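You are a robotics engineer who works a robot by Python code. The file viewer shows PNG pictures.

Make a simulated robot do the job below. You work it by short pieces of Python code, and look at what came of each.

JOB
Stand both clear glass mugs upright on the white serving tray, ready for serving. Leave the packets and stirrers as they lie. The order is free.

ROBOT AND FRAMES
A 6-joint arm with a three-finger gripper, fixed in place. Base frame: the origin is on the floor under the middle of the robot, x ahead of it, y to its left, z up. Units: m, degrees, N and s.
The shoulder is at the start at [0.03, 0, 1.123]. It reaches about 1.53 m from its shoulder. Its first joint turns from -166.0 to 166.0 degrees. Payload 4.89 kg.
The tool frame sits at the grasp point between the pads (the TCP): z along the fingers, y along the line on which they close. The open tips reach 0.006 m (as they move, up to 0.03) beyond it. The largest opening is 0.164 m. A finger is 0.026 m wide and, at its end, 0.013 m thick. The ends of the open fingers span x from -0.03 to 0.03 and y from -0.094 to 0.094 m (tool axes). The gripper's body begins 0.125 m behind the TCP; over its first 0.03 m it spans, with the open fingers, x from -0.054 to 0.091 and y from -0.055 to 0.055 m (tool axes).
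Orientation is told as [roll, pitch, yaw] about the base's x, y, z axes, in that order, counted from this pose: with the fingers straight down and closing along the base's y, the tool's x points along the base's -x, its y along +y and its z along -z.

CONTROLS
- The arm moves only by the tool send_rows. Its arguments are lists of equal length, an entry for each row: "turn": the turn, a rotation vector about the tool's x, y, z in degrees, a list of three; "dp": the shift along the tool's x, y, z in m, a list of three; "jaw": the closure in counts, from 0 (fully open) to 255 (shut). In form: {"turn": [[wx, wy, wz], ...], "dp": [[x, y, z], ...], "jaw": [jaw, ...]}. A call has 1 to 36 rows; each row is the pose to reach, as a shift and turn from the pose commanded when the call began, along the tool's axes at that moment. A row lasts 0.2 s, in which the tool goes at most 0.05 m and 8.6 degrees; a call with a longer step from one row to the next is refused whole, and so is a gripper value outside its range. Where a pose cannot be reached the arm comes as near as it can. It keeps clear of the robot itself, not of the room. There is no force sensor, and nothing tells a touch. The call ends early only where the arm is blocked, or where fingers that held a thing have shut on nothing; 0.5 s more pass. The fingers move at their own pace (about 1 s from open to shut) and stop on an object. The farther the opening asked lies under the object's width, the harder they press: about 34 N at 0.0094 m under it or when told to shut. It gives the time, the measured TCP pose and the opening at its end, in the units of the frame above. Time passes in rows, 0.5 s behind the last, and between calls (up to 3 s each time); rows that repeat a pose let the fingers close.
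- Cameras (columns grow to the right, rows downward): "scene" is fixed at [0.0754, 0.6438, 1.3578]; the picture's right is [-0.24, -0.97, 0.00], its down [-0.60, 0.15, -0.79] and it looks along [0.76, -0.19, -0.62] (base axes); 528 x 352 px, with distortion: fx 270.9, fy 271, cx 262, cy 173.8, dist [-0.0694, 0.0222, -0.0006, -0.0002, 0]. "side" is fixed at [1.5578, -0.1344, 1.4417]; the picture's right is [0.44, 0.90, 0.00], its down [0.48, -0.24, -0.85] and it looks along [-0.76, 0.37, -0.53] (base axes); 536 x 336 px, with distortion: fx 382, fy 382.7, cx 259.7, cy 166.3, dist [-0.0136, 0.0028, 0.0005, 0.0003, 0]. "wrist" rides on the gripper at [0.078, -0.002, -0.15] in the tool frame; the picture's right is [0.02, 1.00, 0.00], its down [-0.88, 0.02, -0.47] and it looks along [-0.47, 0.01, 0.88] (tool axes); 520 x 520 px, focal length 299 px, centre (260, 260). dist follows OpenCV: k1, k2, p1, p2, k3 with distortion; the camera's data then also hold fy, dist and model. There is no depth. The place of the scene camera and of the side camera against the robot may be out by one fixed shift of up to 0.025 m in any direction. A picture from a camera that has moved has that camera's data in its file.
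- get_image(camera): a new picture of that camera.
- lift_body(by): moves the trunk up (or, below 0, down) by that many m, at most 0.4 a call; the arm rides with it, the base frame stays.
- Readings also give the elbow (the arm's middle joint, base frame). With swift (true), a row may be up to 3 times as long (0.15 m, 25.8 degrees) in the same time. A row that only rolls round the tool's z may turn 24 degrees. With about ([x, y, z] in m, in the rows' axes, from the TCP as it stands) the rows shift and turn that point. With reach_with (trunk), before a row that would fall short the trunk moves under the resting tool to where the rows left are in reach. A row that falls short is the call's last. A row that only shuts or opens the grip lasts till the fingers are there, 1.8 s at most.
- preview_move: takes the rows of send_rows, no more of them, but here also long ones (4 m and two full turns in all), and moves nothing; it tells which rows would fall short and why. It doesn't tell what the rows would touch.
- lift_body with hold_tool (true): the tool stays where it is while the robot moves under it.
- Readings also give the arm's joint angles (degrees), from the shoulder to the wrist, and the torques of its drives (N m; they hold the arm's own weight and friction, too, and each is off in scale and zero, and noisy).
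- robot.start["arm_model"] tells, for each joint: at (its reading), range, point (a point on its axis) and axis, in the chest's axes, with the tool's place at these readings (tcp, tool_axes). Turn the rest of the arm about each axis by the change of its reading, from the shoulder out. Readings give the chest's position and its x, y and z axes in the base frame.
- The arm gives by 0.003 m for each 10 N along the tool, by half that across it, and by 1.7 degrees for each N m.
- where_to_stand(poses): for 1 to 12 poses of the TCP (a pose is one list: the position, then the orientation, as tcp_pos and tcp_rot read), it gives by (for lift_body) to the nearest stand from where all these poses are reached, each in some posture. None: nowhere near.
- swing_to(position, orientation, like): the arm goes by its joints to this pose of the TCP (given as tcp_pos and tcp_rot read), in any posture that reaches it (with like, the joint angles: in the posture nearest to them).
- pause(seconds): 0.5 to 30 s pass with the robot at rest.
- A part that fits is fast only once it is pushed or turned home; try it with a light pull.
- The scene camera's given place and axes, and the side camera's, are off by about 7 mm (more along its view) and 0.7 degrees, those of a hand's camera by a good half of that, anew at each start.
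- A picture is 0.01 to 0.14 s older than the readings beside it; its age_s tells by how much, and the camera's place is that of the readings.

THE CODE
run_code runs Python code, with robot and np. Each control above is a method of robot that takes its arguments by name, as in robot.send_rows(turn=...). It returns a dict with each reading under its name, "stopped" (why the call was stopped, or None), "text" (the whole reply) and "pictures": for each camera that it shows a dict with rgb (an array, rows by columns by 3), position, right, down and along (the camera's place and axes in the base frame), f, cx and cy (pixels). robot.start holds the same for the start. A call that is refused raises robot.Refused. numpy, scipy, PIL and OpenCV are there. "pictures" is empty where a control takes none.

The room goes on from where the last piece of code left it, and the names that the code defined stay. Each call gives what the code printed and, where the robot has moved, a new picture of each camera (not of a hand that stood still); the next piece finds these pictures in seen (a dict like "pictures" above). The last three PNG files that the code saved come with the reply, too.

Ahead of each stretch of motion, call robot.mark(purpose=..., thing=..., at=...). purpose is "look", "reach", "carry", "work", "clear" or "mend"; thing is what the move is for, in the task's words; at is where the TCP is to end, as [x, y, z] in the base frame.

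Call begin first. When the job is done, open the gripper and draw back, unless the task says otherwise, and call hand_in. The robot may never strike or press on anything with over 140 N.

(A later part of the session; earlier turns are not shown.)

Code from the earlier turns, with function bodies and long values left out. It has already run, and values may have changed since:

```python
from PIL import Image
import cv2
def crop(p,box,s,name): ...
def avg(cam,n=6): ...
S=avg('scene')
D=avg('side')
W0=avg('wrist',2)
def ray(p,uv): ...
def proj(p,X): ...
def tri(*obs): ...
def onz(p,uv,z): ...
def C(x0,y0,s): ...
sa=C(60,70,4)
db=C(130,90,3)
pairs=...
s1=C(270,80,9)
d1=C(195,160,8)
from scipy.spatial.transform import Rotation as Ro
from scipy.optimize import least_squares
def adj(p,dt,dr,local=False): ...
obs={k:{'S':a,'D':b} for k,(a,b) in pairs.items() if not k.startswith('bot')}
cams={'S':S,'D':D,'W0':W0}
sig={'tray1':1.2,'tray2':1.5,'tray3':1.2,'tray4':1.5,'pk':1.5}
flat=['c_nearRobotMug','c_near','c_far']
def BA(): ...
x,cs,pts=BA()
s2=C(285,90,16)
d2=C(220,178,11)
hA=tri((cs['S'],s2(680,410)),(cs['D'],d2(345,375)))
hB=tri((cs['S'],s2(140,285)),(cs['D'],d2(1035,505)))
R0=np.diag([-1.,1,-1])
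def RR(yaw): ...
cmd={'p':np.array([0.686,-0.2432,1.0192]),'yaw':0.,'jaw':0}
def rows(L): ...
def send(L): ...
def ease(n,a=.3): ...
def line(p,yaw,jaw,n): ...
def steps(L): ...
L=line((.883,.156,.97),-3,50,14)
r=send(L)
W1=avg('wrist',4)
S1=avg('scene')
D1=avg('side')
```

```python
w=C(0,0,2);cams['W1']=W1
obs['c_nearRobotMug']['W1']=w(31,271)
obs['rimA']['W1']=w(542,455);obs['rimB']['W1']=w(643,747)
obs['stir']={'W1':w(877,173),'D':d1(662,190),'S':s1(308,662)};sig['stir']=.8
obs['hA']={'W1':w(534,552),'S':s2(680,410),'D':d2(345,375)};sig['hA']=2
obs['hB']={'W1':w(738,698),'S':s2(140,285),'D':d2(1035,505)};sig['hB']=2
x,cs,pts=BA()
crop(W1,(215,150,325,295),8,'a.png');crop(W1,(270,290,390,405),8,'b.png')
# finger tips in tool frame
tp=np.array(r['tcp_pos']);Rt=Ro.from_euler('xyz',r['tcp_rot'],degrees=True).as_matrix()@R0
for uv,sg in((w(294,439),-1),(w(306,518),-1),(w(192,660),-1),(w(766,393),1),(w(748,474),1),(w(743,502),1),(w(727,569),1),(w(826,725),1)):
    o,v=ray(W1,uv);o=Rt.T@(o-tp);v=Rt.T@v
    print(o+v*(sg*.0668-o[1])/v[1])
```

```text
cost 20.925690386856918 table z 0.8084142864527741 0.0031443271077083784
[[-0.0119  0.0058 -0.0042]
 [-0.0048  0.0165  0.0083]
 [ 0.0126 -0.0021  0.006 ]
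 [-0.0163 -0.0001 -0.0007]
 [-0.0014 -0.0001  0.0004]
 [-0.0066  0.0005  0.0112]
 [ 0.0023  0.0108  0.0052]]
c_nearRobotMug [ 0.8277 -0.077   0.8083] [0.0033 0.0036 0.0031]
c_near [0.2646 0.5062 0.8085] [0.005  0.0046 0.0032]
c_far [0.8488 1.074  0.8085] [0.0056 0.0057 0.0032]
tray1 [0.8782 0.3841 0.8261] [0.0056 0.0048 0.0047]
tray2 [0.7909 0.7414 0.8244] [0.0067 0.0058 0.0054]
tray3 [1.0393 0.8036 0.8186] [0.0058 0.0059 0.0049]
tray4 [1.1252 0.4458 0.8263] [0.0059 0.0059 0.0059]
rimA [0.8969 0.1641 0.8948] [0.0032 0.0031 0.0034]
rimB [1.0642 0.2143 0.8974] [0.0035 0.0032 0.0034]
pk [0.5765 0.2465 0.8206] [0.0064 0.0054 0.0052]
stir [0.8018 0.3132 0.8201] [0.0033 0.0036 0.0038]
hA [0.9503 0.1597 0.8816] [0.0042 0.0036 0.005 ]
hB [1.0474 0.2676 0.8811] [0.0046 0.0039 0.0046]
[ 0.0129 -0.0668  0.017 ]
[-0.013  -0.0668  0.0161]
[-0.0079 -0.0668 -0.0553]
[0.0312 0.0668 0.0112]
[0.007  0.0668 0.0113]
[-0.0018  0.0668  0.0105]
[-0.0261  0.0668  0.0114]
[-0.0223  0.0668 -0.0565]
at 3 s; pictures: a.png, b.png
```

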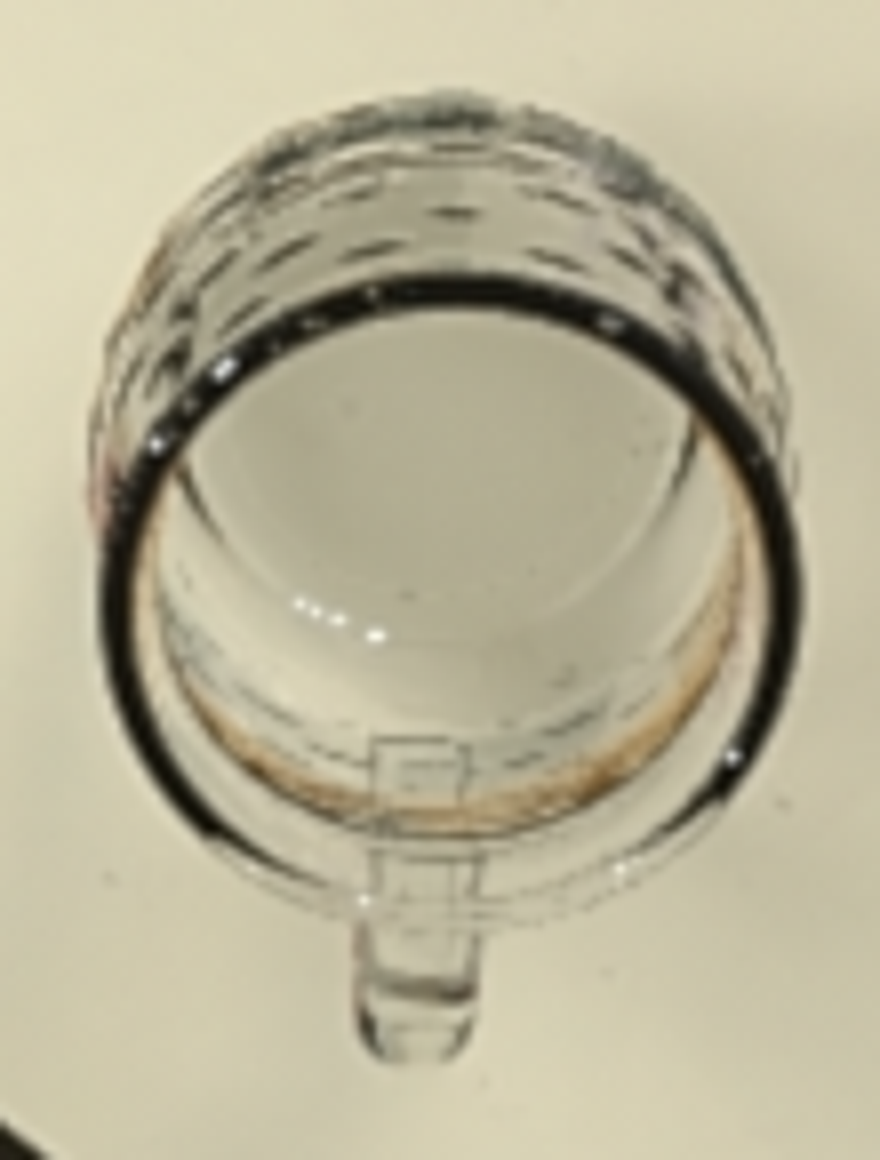

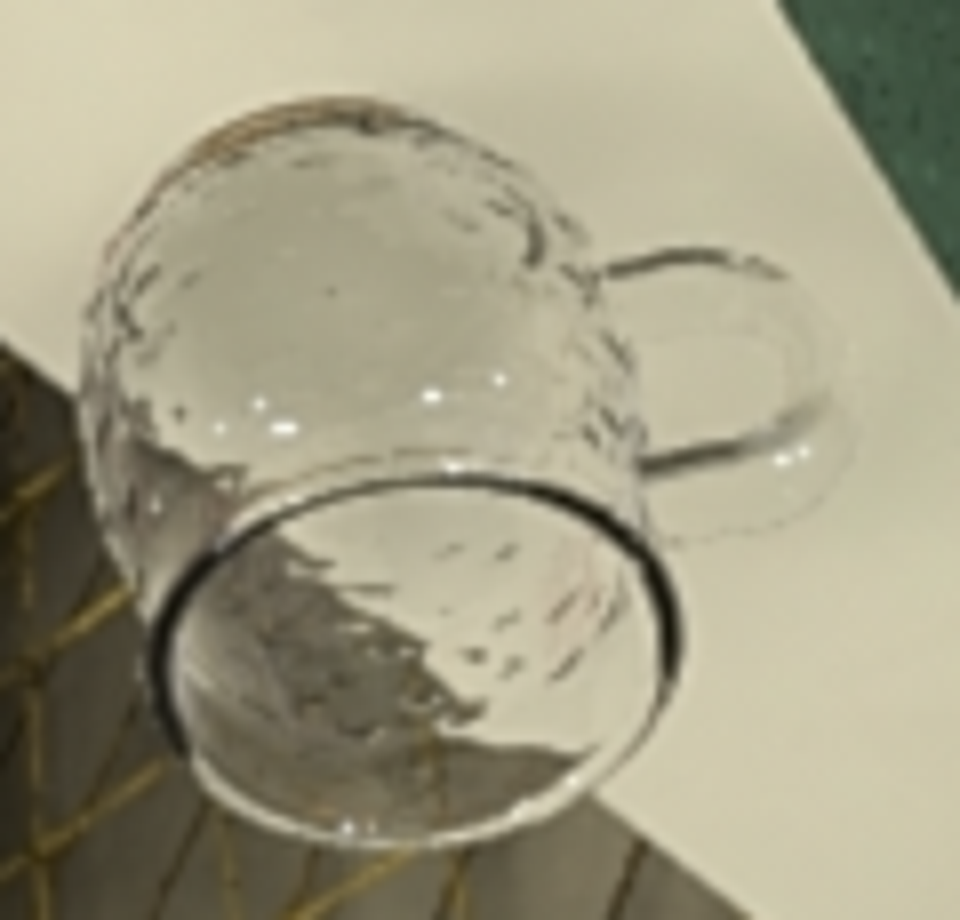

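```python
for k in obs:
    print(k,{n:np.round(proj(cs[n],pts[k])[0]-uv,1).tolist() for n,uv in obs[k].items()})
print({a:b for a,b in W1.items() if a!='rgb'})
def over(p,box,s,name,curves=[],dots=[],gain=1):
    im=Image.fromarray(np.clip(p['rgb']*float(gain),0,255).astype(np.uint8)).crop(box);im=np.array(im.resize((im.width*s,im.height*s),Image.BICUBIC))
    f=lambda X:((proj(p,X)+.5-np.array(box[:2]))*s-.5).round().astype(np.int32)
    for c in curves:cv2.polylines(im,[f(c)],False,(255,0,0),1)
    for d in dots:cv2.circle(im,tuple(int(a) for a in f(d)[0]),3,(0,255,255),-1)
    Image.fromarray(im).save(name)
def circ(c,r):
    a=np.linspace(0,2*np.pi,60);return np.array(c)+r*np.c_[np.cos(a),np.sin(a),0*a]
def pads(tp,Rt,op,zt):
    return [tp+np.array([[a,s*op/2,zt],[b,s*op/2,zt],[b,s*op/2,zt-.07],[a,s*op/2,zt-.07],[a,s*op/2,zt]])@Rt.T for a,b,s in((-.013,.013,-1),(-.03,-.004,1),(.004,.03,1))]
cv=pads(tp,Rt,.1336,.014)+[circ(pts['rimA'],.035),circ(pts['rimB'],.035)]
over(dict(cs['D'],rgb=D1['rgb']),(190,130,300,235),10,'a.png',cv,[pts['stir']],1.4)
over(dict(cs['S'],rgb=S1['rgb']),(295,70,385,170),10,'b.png',cv,[pts['stir']],1.5)
over(cs['W1'],(0,0,520,520),2,'c.png',cv,[pts['stir']])
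```

```text
c_nearRobotMug {'S': [0.8, 0.9], 'D': [-0.5, -0.0], 'W0': [0.2, 1.1], 'W1': [0.1, -0.4]}
c_near {'S': [-0.2, 0.1], 'D': [-0.3, 0.4]}
c_far {'S': [0.1, 0.3], 'D': [0.1, 0.1]}
tray1 {'S': [-0.6, -0.2], 'D': [-0.5, 0.1]}
tray2 {'S': [0.1, 0.1], 'D': [0.1, -0.1]}
tray3 {'S': [0.4, 0.3], 'D': [0.3, -0.2]}
tray4 {'S': [-0.1, -0.1], 'D': [-0.1, 0.0]}
rimA {'S': [-0.4, 0.0], 'D': [-0.2, -0.1], 'W1': [-0.0, 0.0]}
rimB {'S': [0.2, -0.7], 'D': [0.4, -0.0], 'W1': [-0.1, -0.2]}
pk {'S': [-0.3, 0.0], 'D': [-0.3, -0.1]}
stir {'W1': [-0.4, -0.2], 'D': [1.0, -0.4], 'S': [-0.4, -0.5]}
hA {'W1': [-0.1, -0.3], 'S': [0.1, -1.1], 'D': [0.5, 0.3]}
hB {'W1': [-0.0, -0.2], 'S': [-0.1, -0.6], 'D': [0.0, 0.1]}
{'position': array([0.8049, 0.1596, 1.119 ]), 'right': array([ 0.0273,  0.9996, -0.0028]), 'down': array([ 0.8815, -0.0227,  0.4716]), 'along': array([ 0.4714, -0.0153, -0.8818]), 'f': 298.6, 'cx': 260.0, 'cy': 260.0, 'age_s': 0.099}
at 3 s; pictures: a.png, b.png, c.png
```

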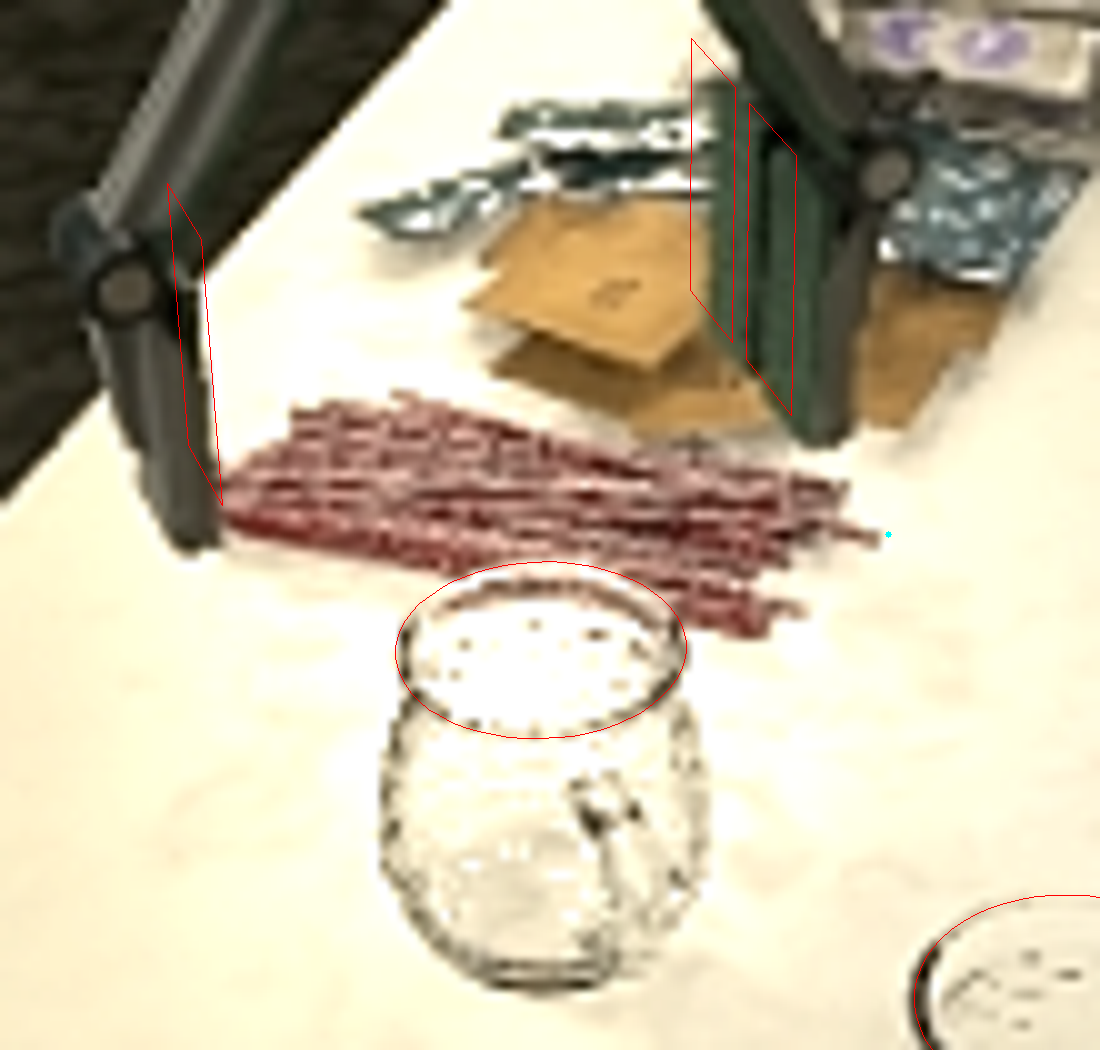

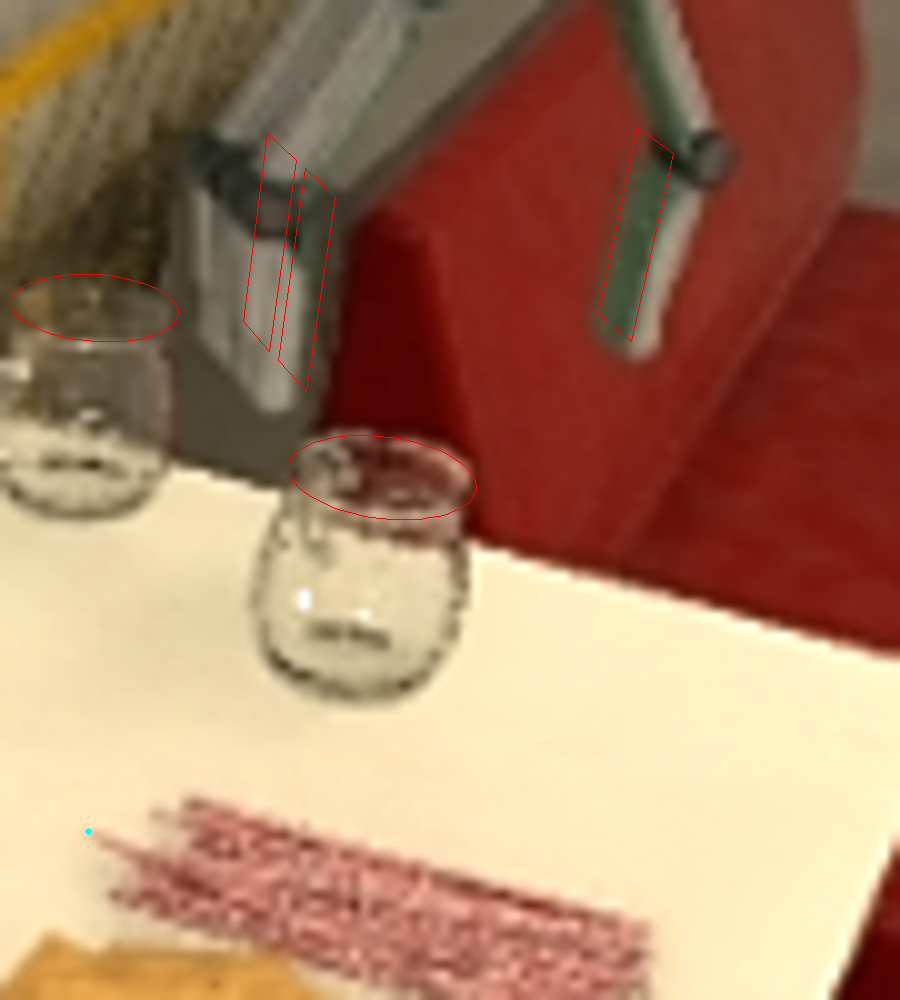

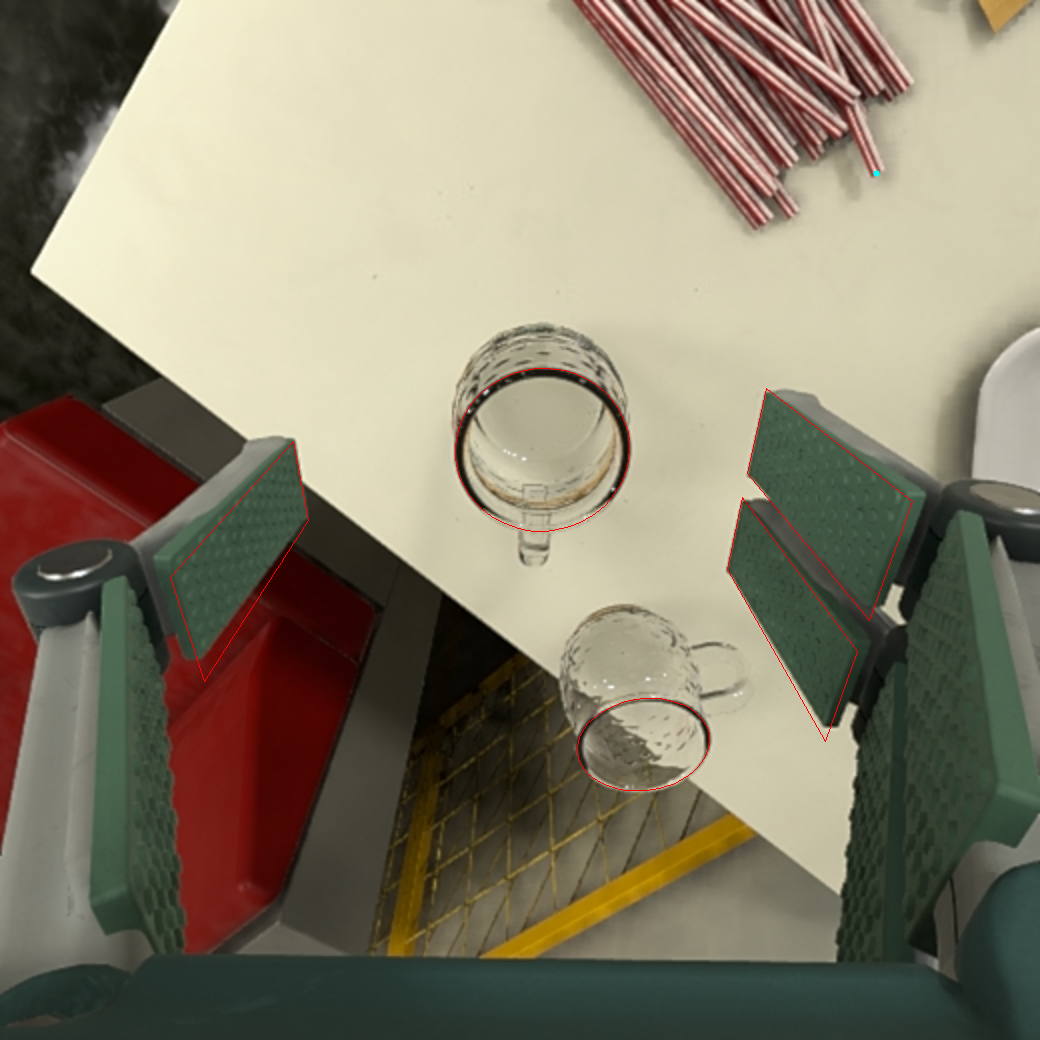

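```python
gA=np.array([.8965,.164,.855])
p0=cmd['p'].copy();L=[]
for s in ease(7,.4):
    h=min(1,s/.6);h=np.sin(h*np.pi/2)
    L.append((np.r_[p0[:2]+(gA[:2]-p0[:2])*h,p0[2]+(gA[2]-p0[2])*s],-3-h,50+25*s))
print(steps(L))
robot.mark(purpose='reach',thing='near clear glass mug',at=gA.tolist())
r=send(L)
W2=avg('wrist',4);S2=avg('scene');D2=avg('side')
cams['W2']=W2
c2=adj(W2,x[12:15],x[15:18],True)
over(c2,(0,0,520,520),2,'a.png',[circ(pts['rimA'],.035),circ(pts['rimB'],.035)],[np.r_[gA[:2],.895],gA])
crop(D2,(190,150,330,280),7,'b.png')
```

```text
[0.0067 0.018  0.0232 0.0233 0.0225 0.017  0.0063]
t: 5.3
tcp_pos: [0.8971, 0.1648, 0.8565]
tcp_rot: [-0.3, 0.1, -4.1]
opening: 0.1151
joint angles: [-10.8, 43.6, 0.0, 136.8, -0.2, 90.1, 15.0]
joint torques: [-1.21, -58.62, 0.18, -22.04, 0.1, -0.06, -0.25]
elbow: [0.4331, 0.0763, 1.5509]
joints allow a turn about the tool's z of: [150.0, -180.0]
trunk travel left (down, up): [-0.17, 0.22]
chest position: [-0.0003, -0.0, 1.1227]
chest axes: [[1.0, 0.0, 0.0], [0.0, 1.0, 0.0], [0.0, 0.0, 1.0]]
at 5 s; pictures: scene, wrist, side, a.png, b.png
```

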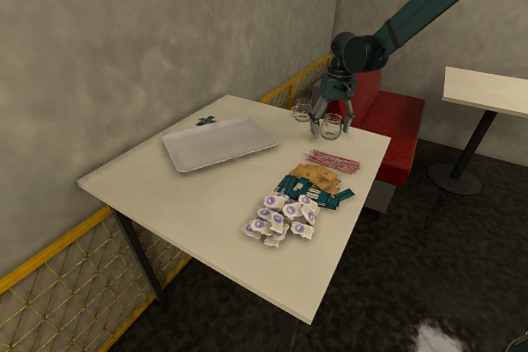

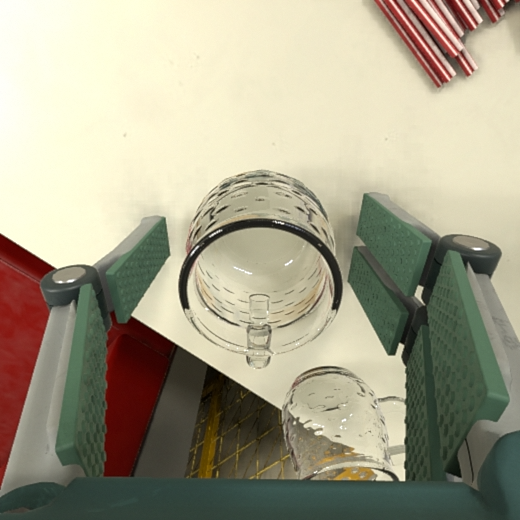

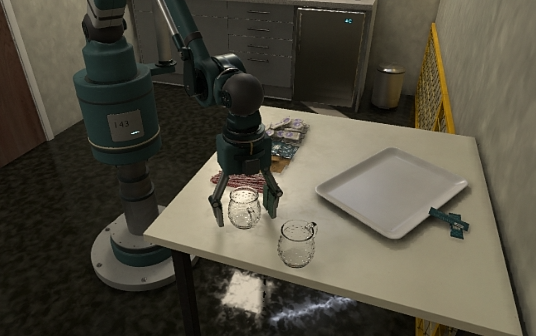

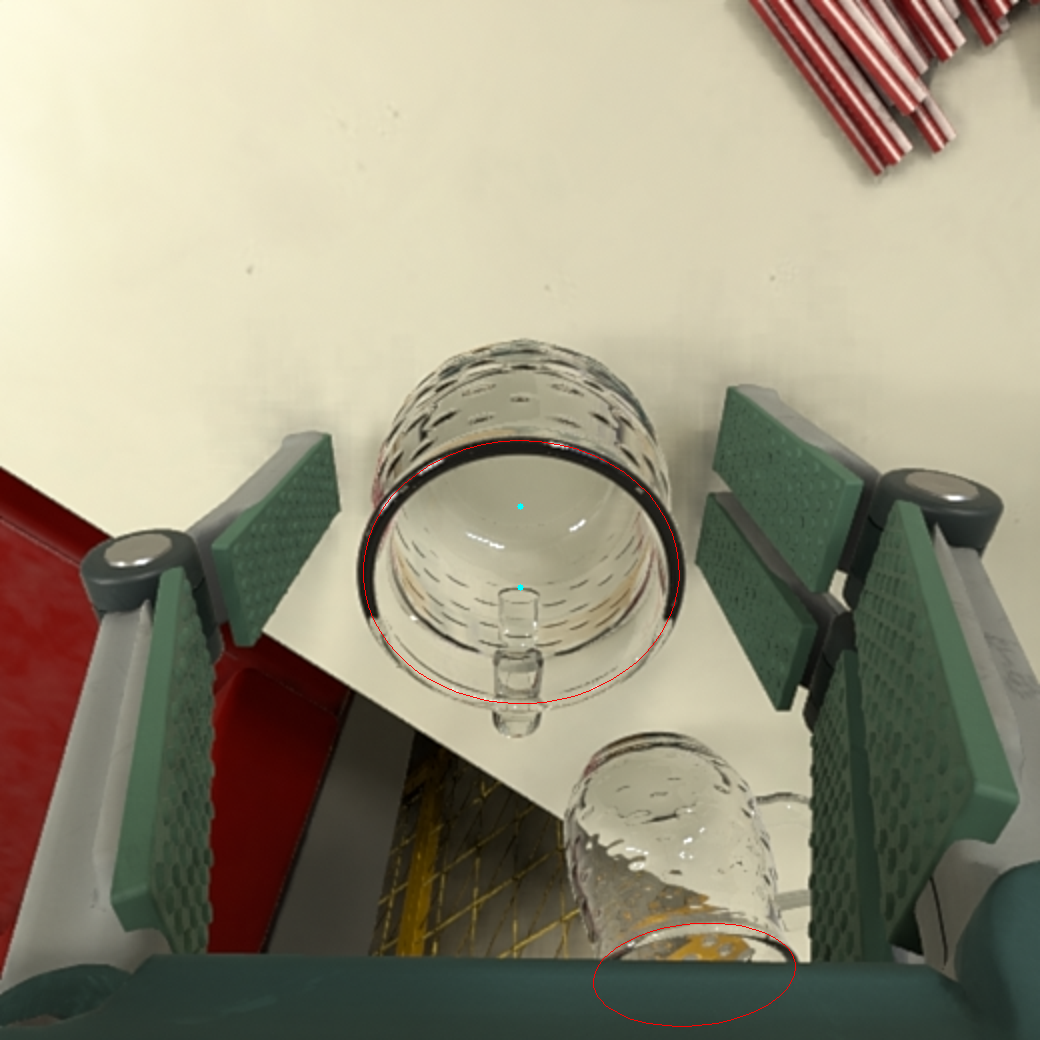

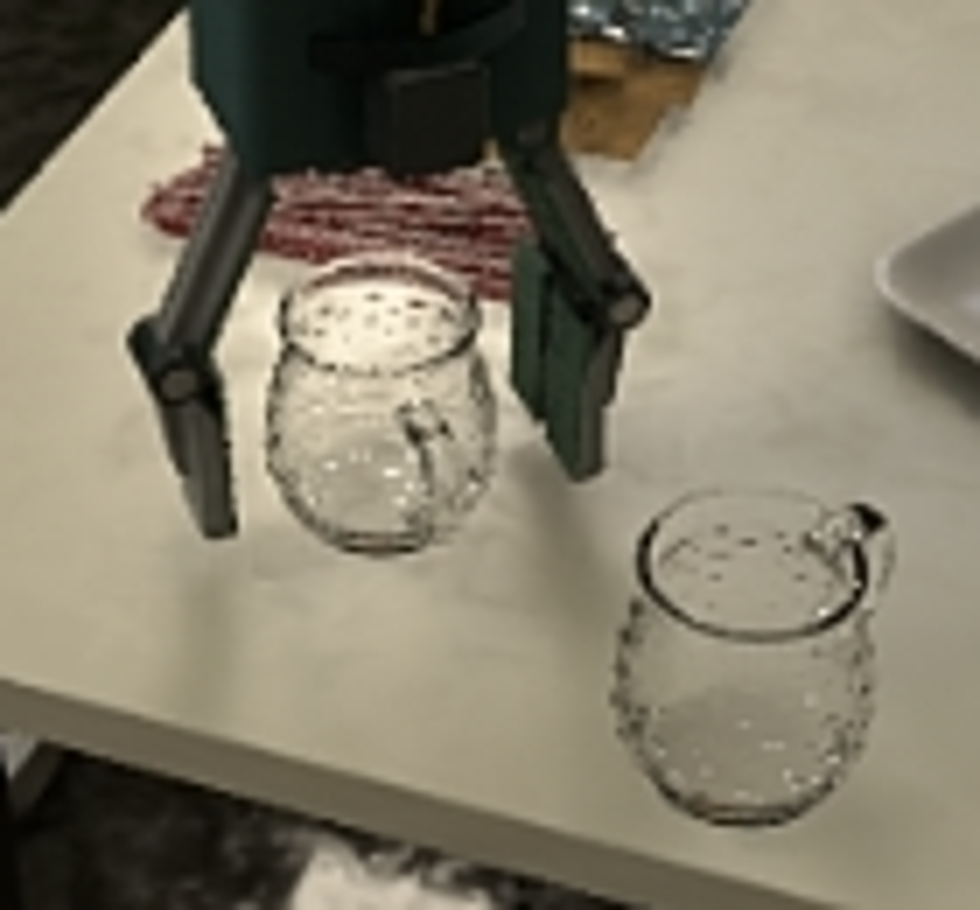

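```python
r=send([(cmd['p'],cmd['yaw'],148)])
W3=avg('wrist',4);D3=avg('side')
obs['sp1']={'W1':w(374,276),'W2':w(249,269)};obs['sp2']={'W1':w(696,289),'W2':w(772,277)};obs['sp3']={'W1':w(557,292),'W2':w(547,287)}
flat+=['sp1','sp2','sp3']
obs['rimA']['W2']=w(521,590)
obs['stir2']={'W1':w(793,214),'W2':w(946,146),'D':d1(603,246),'S':s1(362,643)};sig['stir2']=1
x,cs,pts=BA()
crop(W3,(0,0,520,520),2,'a.png');crop(D3,(190,150,330,280),7,'b.png')
```

```text
t: 6.3
tcp_pos: [0.897, 0.1647, 0.8566]
tcp_rot: [-0.4, 0.1, -4.1]
opening: 0.0775
joint angles: [-10.8, 43.6, 0.0, 136.8, -0.3, 90.1, 15.0]
joint torques: [-1.74, -57.41, -0.86, -22.03, 0.29, -0.24, -0.12]
elbow: [0.4331, 0.0763, 1.5509]
joints allow a turn about the tool's z of: [150.0, -180.0]
trunk travel left (down, up): [-0.17, 0.22]
chest position: [-0.0003, -0.0, 1.1227]
chest axes: [[1.0, 0.0, 0.0], [0.0, 1.0, 0.0], [0.0, 0.0, 1.0]]
cost 35.48400703082942 table z 0.8087289904121313 0.003072404124491013
[[-0.0108  0.0063 -0.0039]
 [-0.0055  0.0171  0.0088]
 [ 0.011  -0.0024  0.0059]
 [-0.0168  0.0011 -0.0003]
 [-0.0004  0.0003  0.0007]
 [ 0.0008  0.001   0.012 ]
 [ 0.0007  0.0115  0.006 ]]
c_nearRobotMug [ 0.8256 -0.0757  0.8082] [0.003  0.0032 0.003 ]
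c_near [0.2638 0.5073 0.8088] [0.0048 0.0044 0.0031]
c_far [0.8481 1.0747 0.8088] [0.0054 0.0055 0.0031]
tray1 [0.8766 0.385  0.827 ] [0.0055 0.0047 0.0046]
tray2 [0.7899 0.7422 0.8253] [0.0065 0.0057 0.0053]
tray3 [1.0381 0.8041 0.8194] [0.0057 0.0058 0.0049]
tray4 [1.1234 0.4466 0.8271] [0.0058 0.0059 0.0059]
rimA [0.8952 0.1652 0.8966] [0.003  0.0029 0.0032]
rimB [1.0613 0.2151 0.8972] [0.0033 0.003  0.0032]
pk [0.5752 0.2477 0.8214] [0.0062 0.0052 0.0052]
stir [0.8002 0.3142 0.8209] [0.0031 0.0033 0.0037]
hA [0.9481 0.1608 0.8822] [0.004  0.0034 0.005 ]
hB [1.0448 0.2681 0.8809] [0.0044 0.0037 0.0045]
sp1 [0.8337 0.0872 0.8089] [0.0029 0.003  0.0031]
sp2 [0.8458 0.2451 0.8088] [0.003  0.003  0.0031]
sp3 [0.8445 0.1766 0.8087] [0.0029 0.003  0.0031]
stir2 [0.8147 0.2832 0.8179] [0.003  0.0033 0.0037]
at 6 s; pictures: scene, wrist, side, a.png, b.png
```

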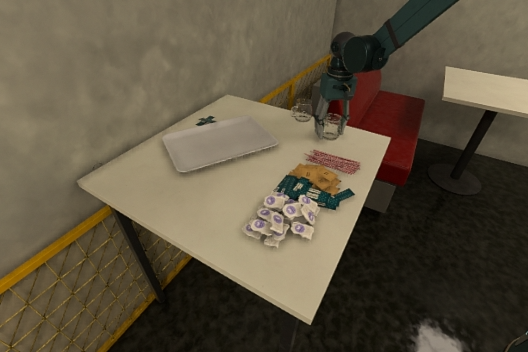

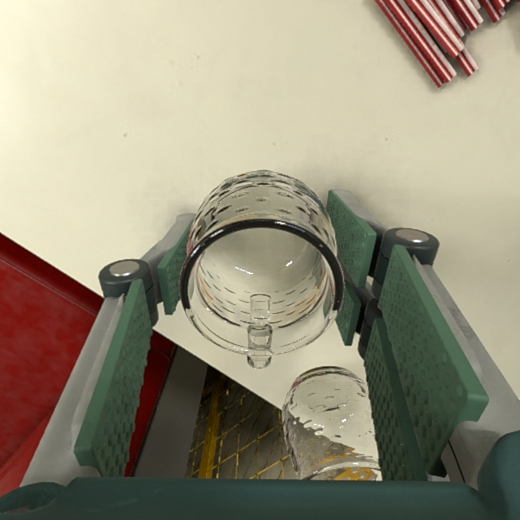

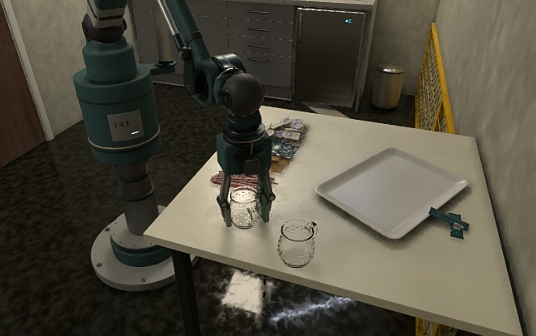

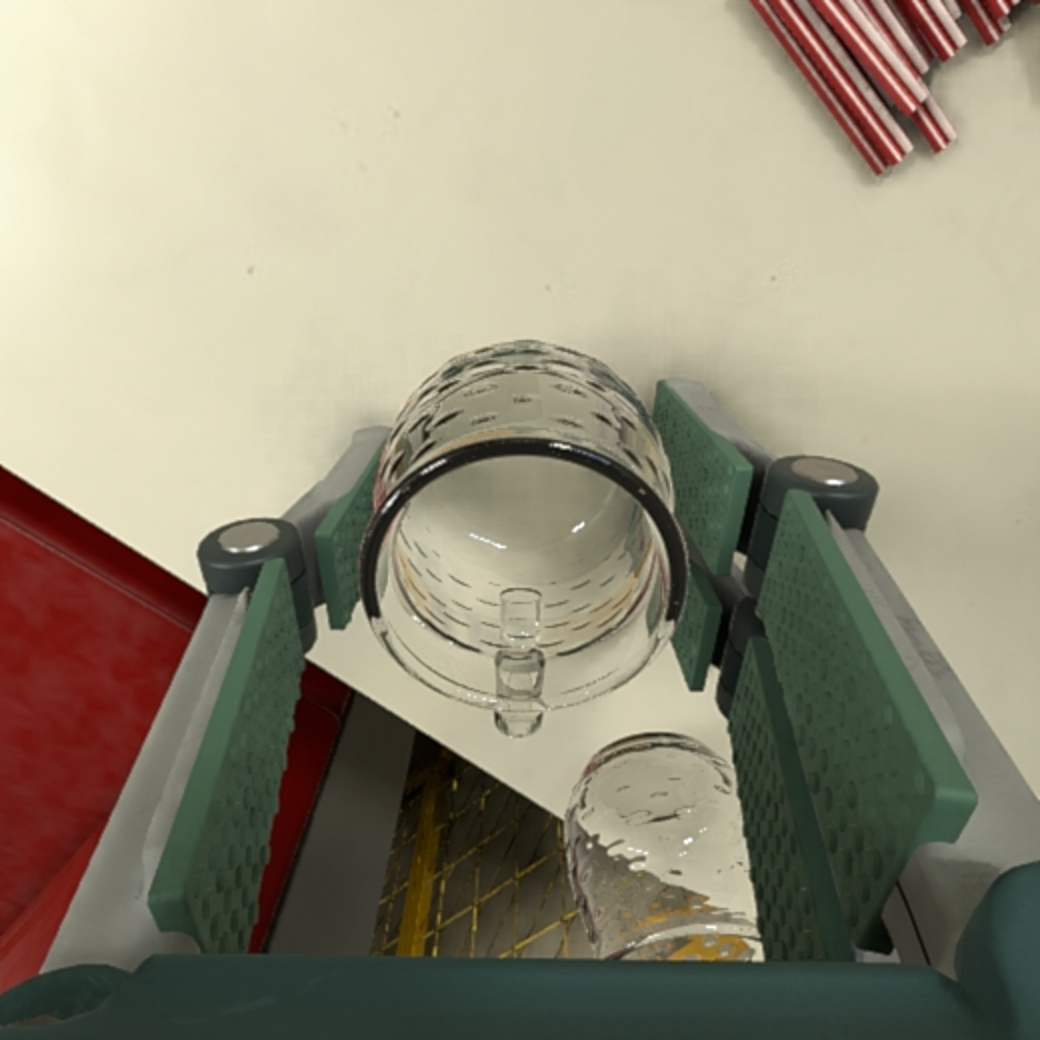

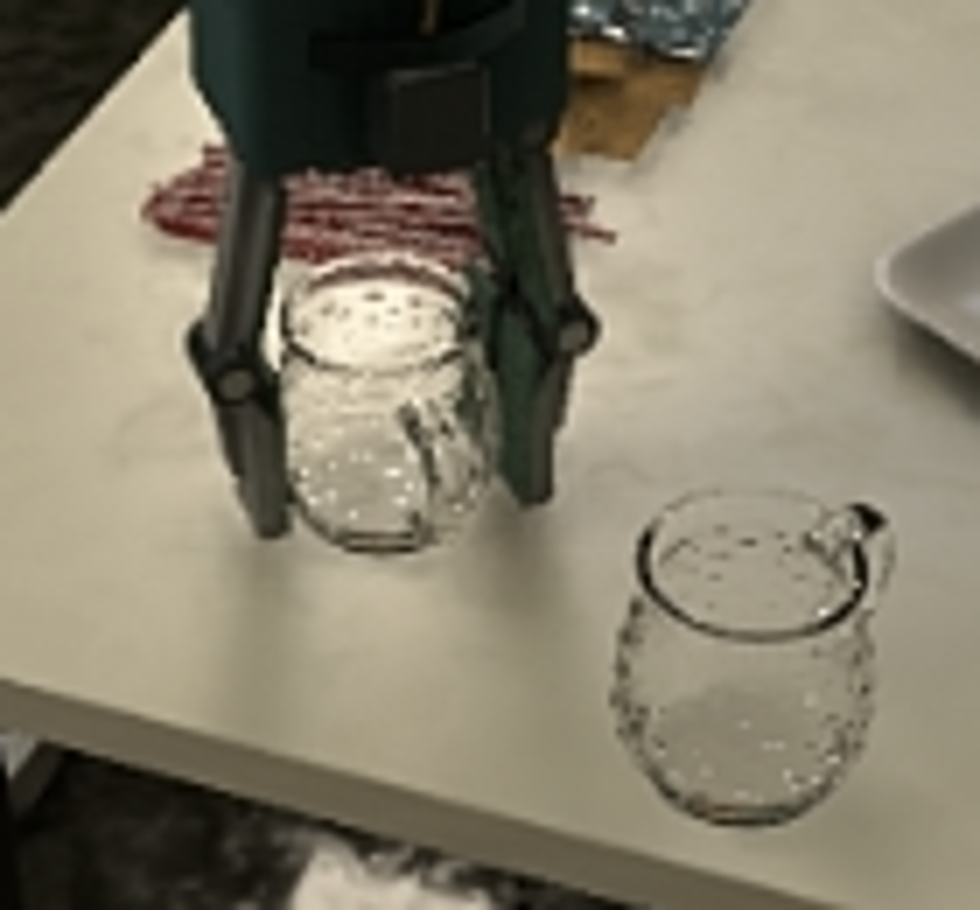

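```python
def curve(way,rad):
    way=[np.array(a,float) for a in way];out=[way[0]]
    for i in range(1,len(way)-1):
        a,b,c=way[i-1:i+2];la=np.linalg.norm(b-a);lc=np.linalg.norm(c-b)
        ra,rc=rad[i-1]
        u=b+(a-b)/la*ra;v=b+(c-b)/lc*rc
        out+=[(1-t)**2*u+2*t*(1-t)*b+t*t*v for t in np.linspace(0,1,30)]
    out.append(way[-1]);out=np.array(out)
    s=np.r_[0,np.cumsum(np.linalg.norm(np.diff(out,axis=0),axis=1))]
    return lambda f:np.array([np.interp(f*s[-1],s,out[:,k]) for k in range(3)])
T=np.array([pts['tray%d'%i] for i in(1,2,3,4)]);tc=T.mean(0)[:2]
ax=(T[1]+T[2]-T[0]-T[3])[:2];ax/=np.linalg.norm(ax)
pA=np.r_[tc+.075*ax,.858];pB=np.r_[tc-.08*ax,.858];print(tc,ax,pA,pB)
f=curve([gA,np.r_[gA[:2],.94],np.r_[pA[:2],.94],np.r_[pA[:2],.888]],[(.06,.1),(.12,.05)])
L=[(f(s),cmd['yaw'],cmd['jaw']) for s in ease(19,.35)];print(steps(L))
robot.mark(purpose='carry',thing='near clear glass mug',at=pA.tolist())
r=send(L)
W4=avg('wrist',4);D4=avg('side');S4=avg('scene')
crop(W4,(0,0,520,520),2,'a.png');crop(D4,(300,110,490,260),6,'b.png');crop(S4,(150,80,290,190),8,'c.png')
```

```text
[0.957  0.5945] [-0.2341  0.9722] [0.9394 0.6674 0.858 ] [0.9757 0.5167 0.858 ]
[0.0049 0.0144 0.0229 0.0299 0.0358 0.0397 0.0413 0.0414 0.0414 0.0414
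 0.0414 0.0414 0.0413 0.0398 0.036  0.0302 0.0227 0.0142 0.0048]
t: 8.2
tcp_pos: [0.911, 0.3298, 0.9403]
tcp_rot: [-0.9, 0.2, -4.2]
opening: 0.0694
joint angles: [-20.8, 42.5, 0.0, 126.0, -0.8, 90.6, 25.0]
joint torques: [0.76, -60.05, -0.11, -23.51, -0.52, 0.03, -0.16]
elbow: [0.4041, 0.1423, 1.5587]
joints allow a turn about the tool's z of: [140.0, -190.0]
trunk travel left (down, up): [-0.17, 0.22]
chest position: [-0.0003, -0.0001, 1.1227]
chest axes: [[1.0, -0.0003, 0.0], [0.0003, 1.0, 0.0001], [0.0, -0.0001, 1.0]]
stopped in row 8: the held thing left the tool; the commanded pose is now the measured one
at 8 s; pictures: scene, wrist, side, a.png, b.png, c.png
```

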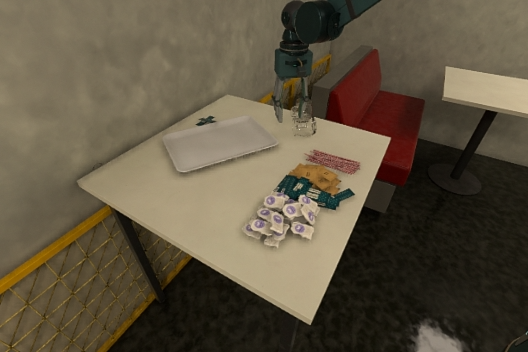

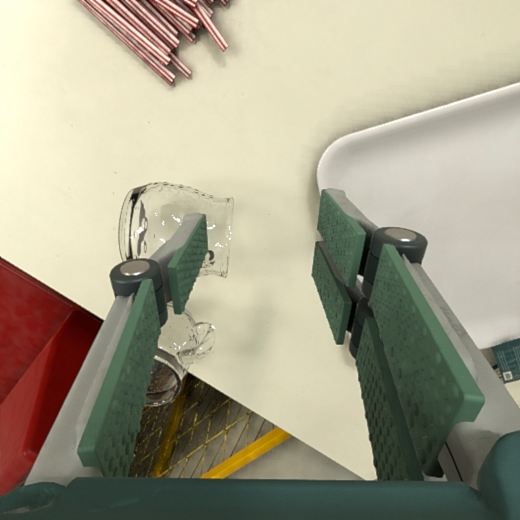

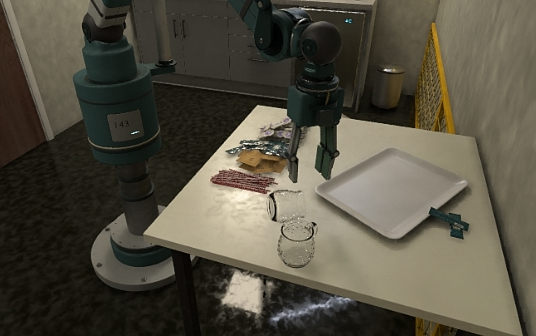

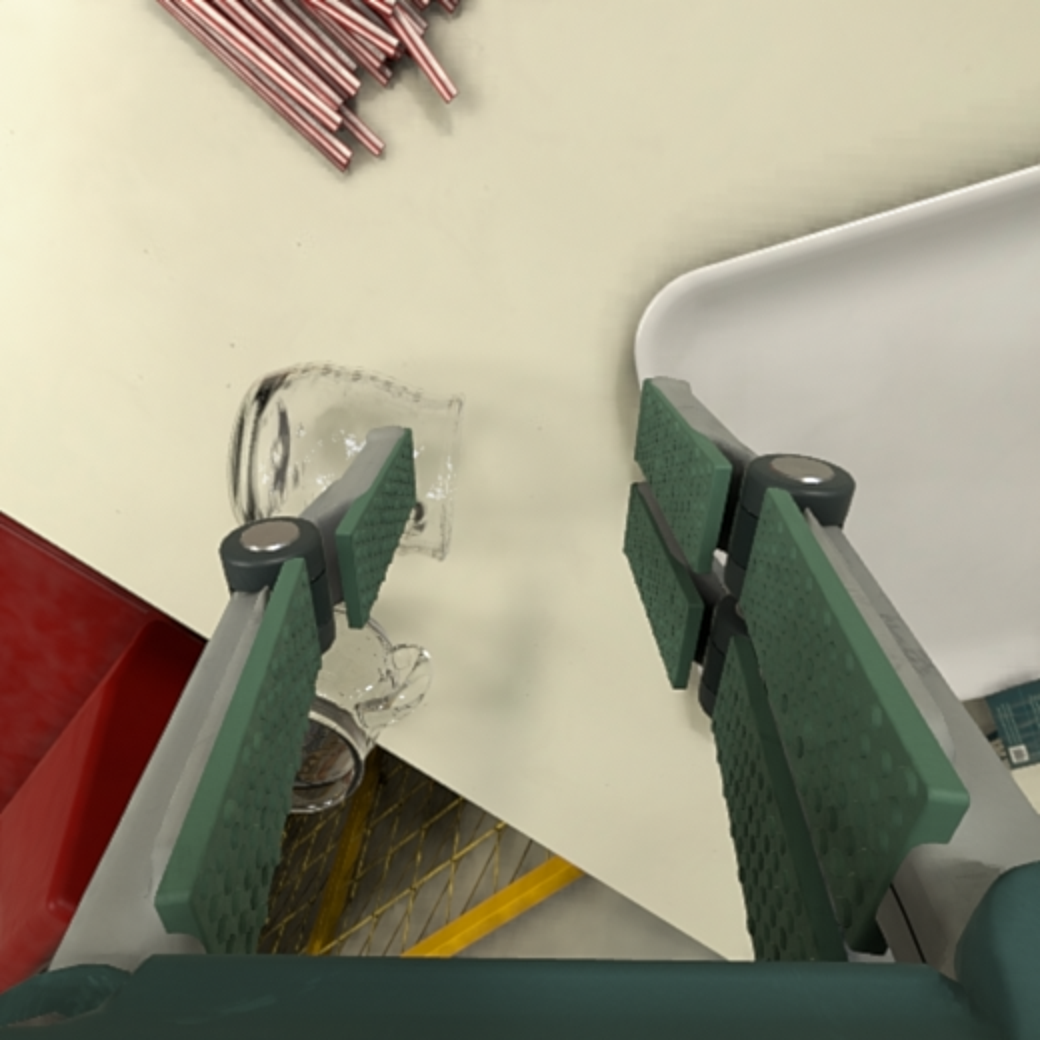

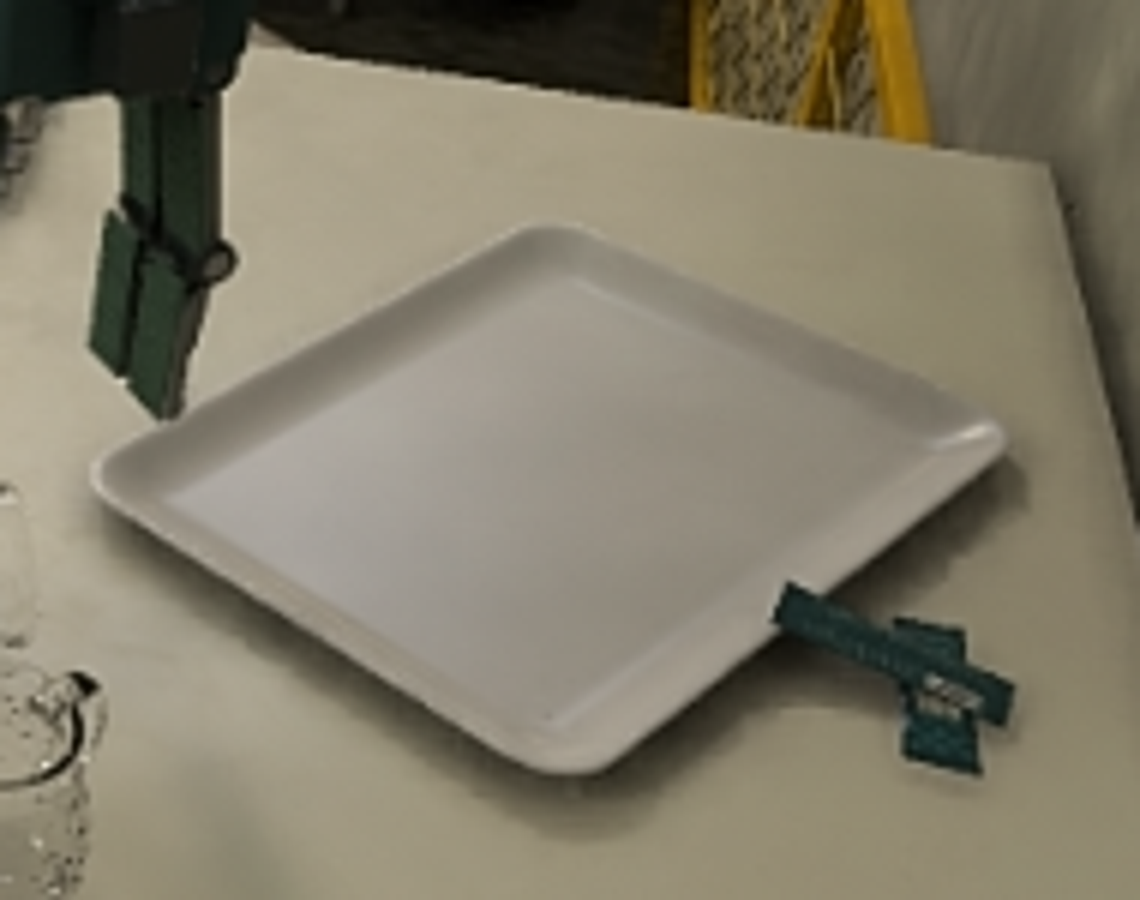

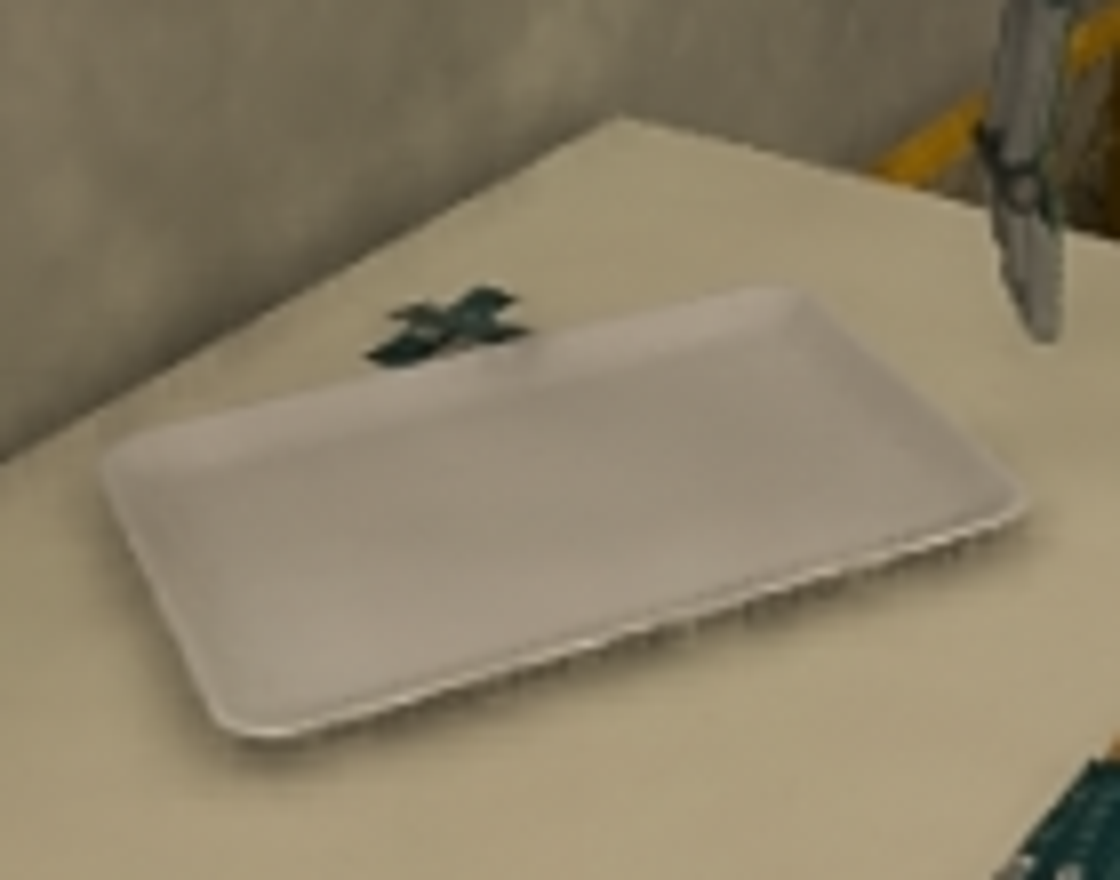

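```python
r4=r
rr=robot.get_image(camera='wrist');print(rr['text'])
W5=avg('wrist',4);D5=avg('side');S5=avg('scene')
crop(W5,(90,160,260,420),5,'a.png');crop(D5,(250,175,335,275),11,'b.png');crop(S5,(275,85,335,150),15,'c.png')
print({a:b for a,b in W5.items() if a!='rgb'})
print(np.abs(W5['rgb'].astype(float)-W4['rgb'])[160:290,100:250].mean())
```

```text
taken
{'position': array([0.8327, 0.3365, 1.0902]), 'right': array([ 0.0493,  0.9988, -0.0084]), 'down': array([ 0.8808, -0.0396,  0.4719]), 'along': array([ 0.471 , -0.0307, -0.8817]), 'f': 298.6, 'cx': 260.0, 'cy': 260.0, 'age_s': 0.11}
17.549931623931624
at 8 s; pictures: a.png, b.png, c.png
```

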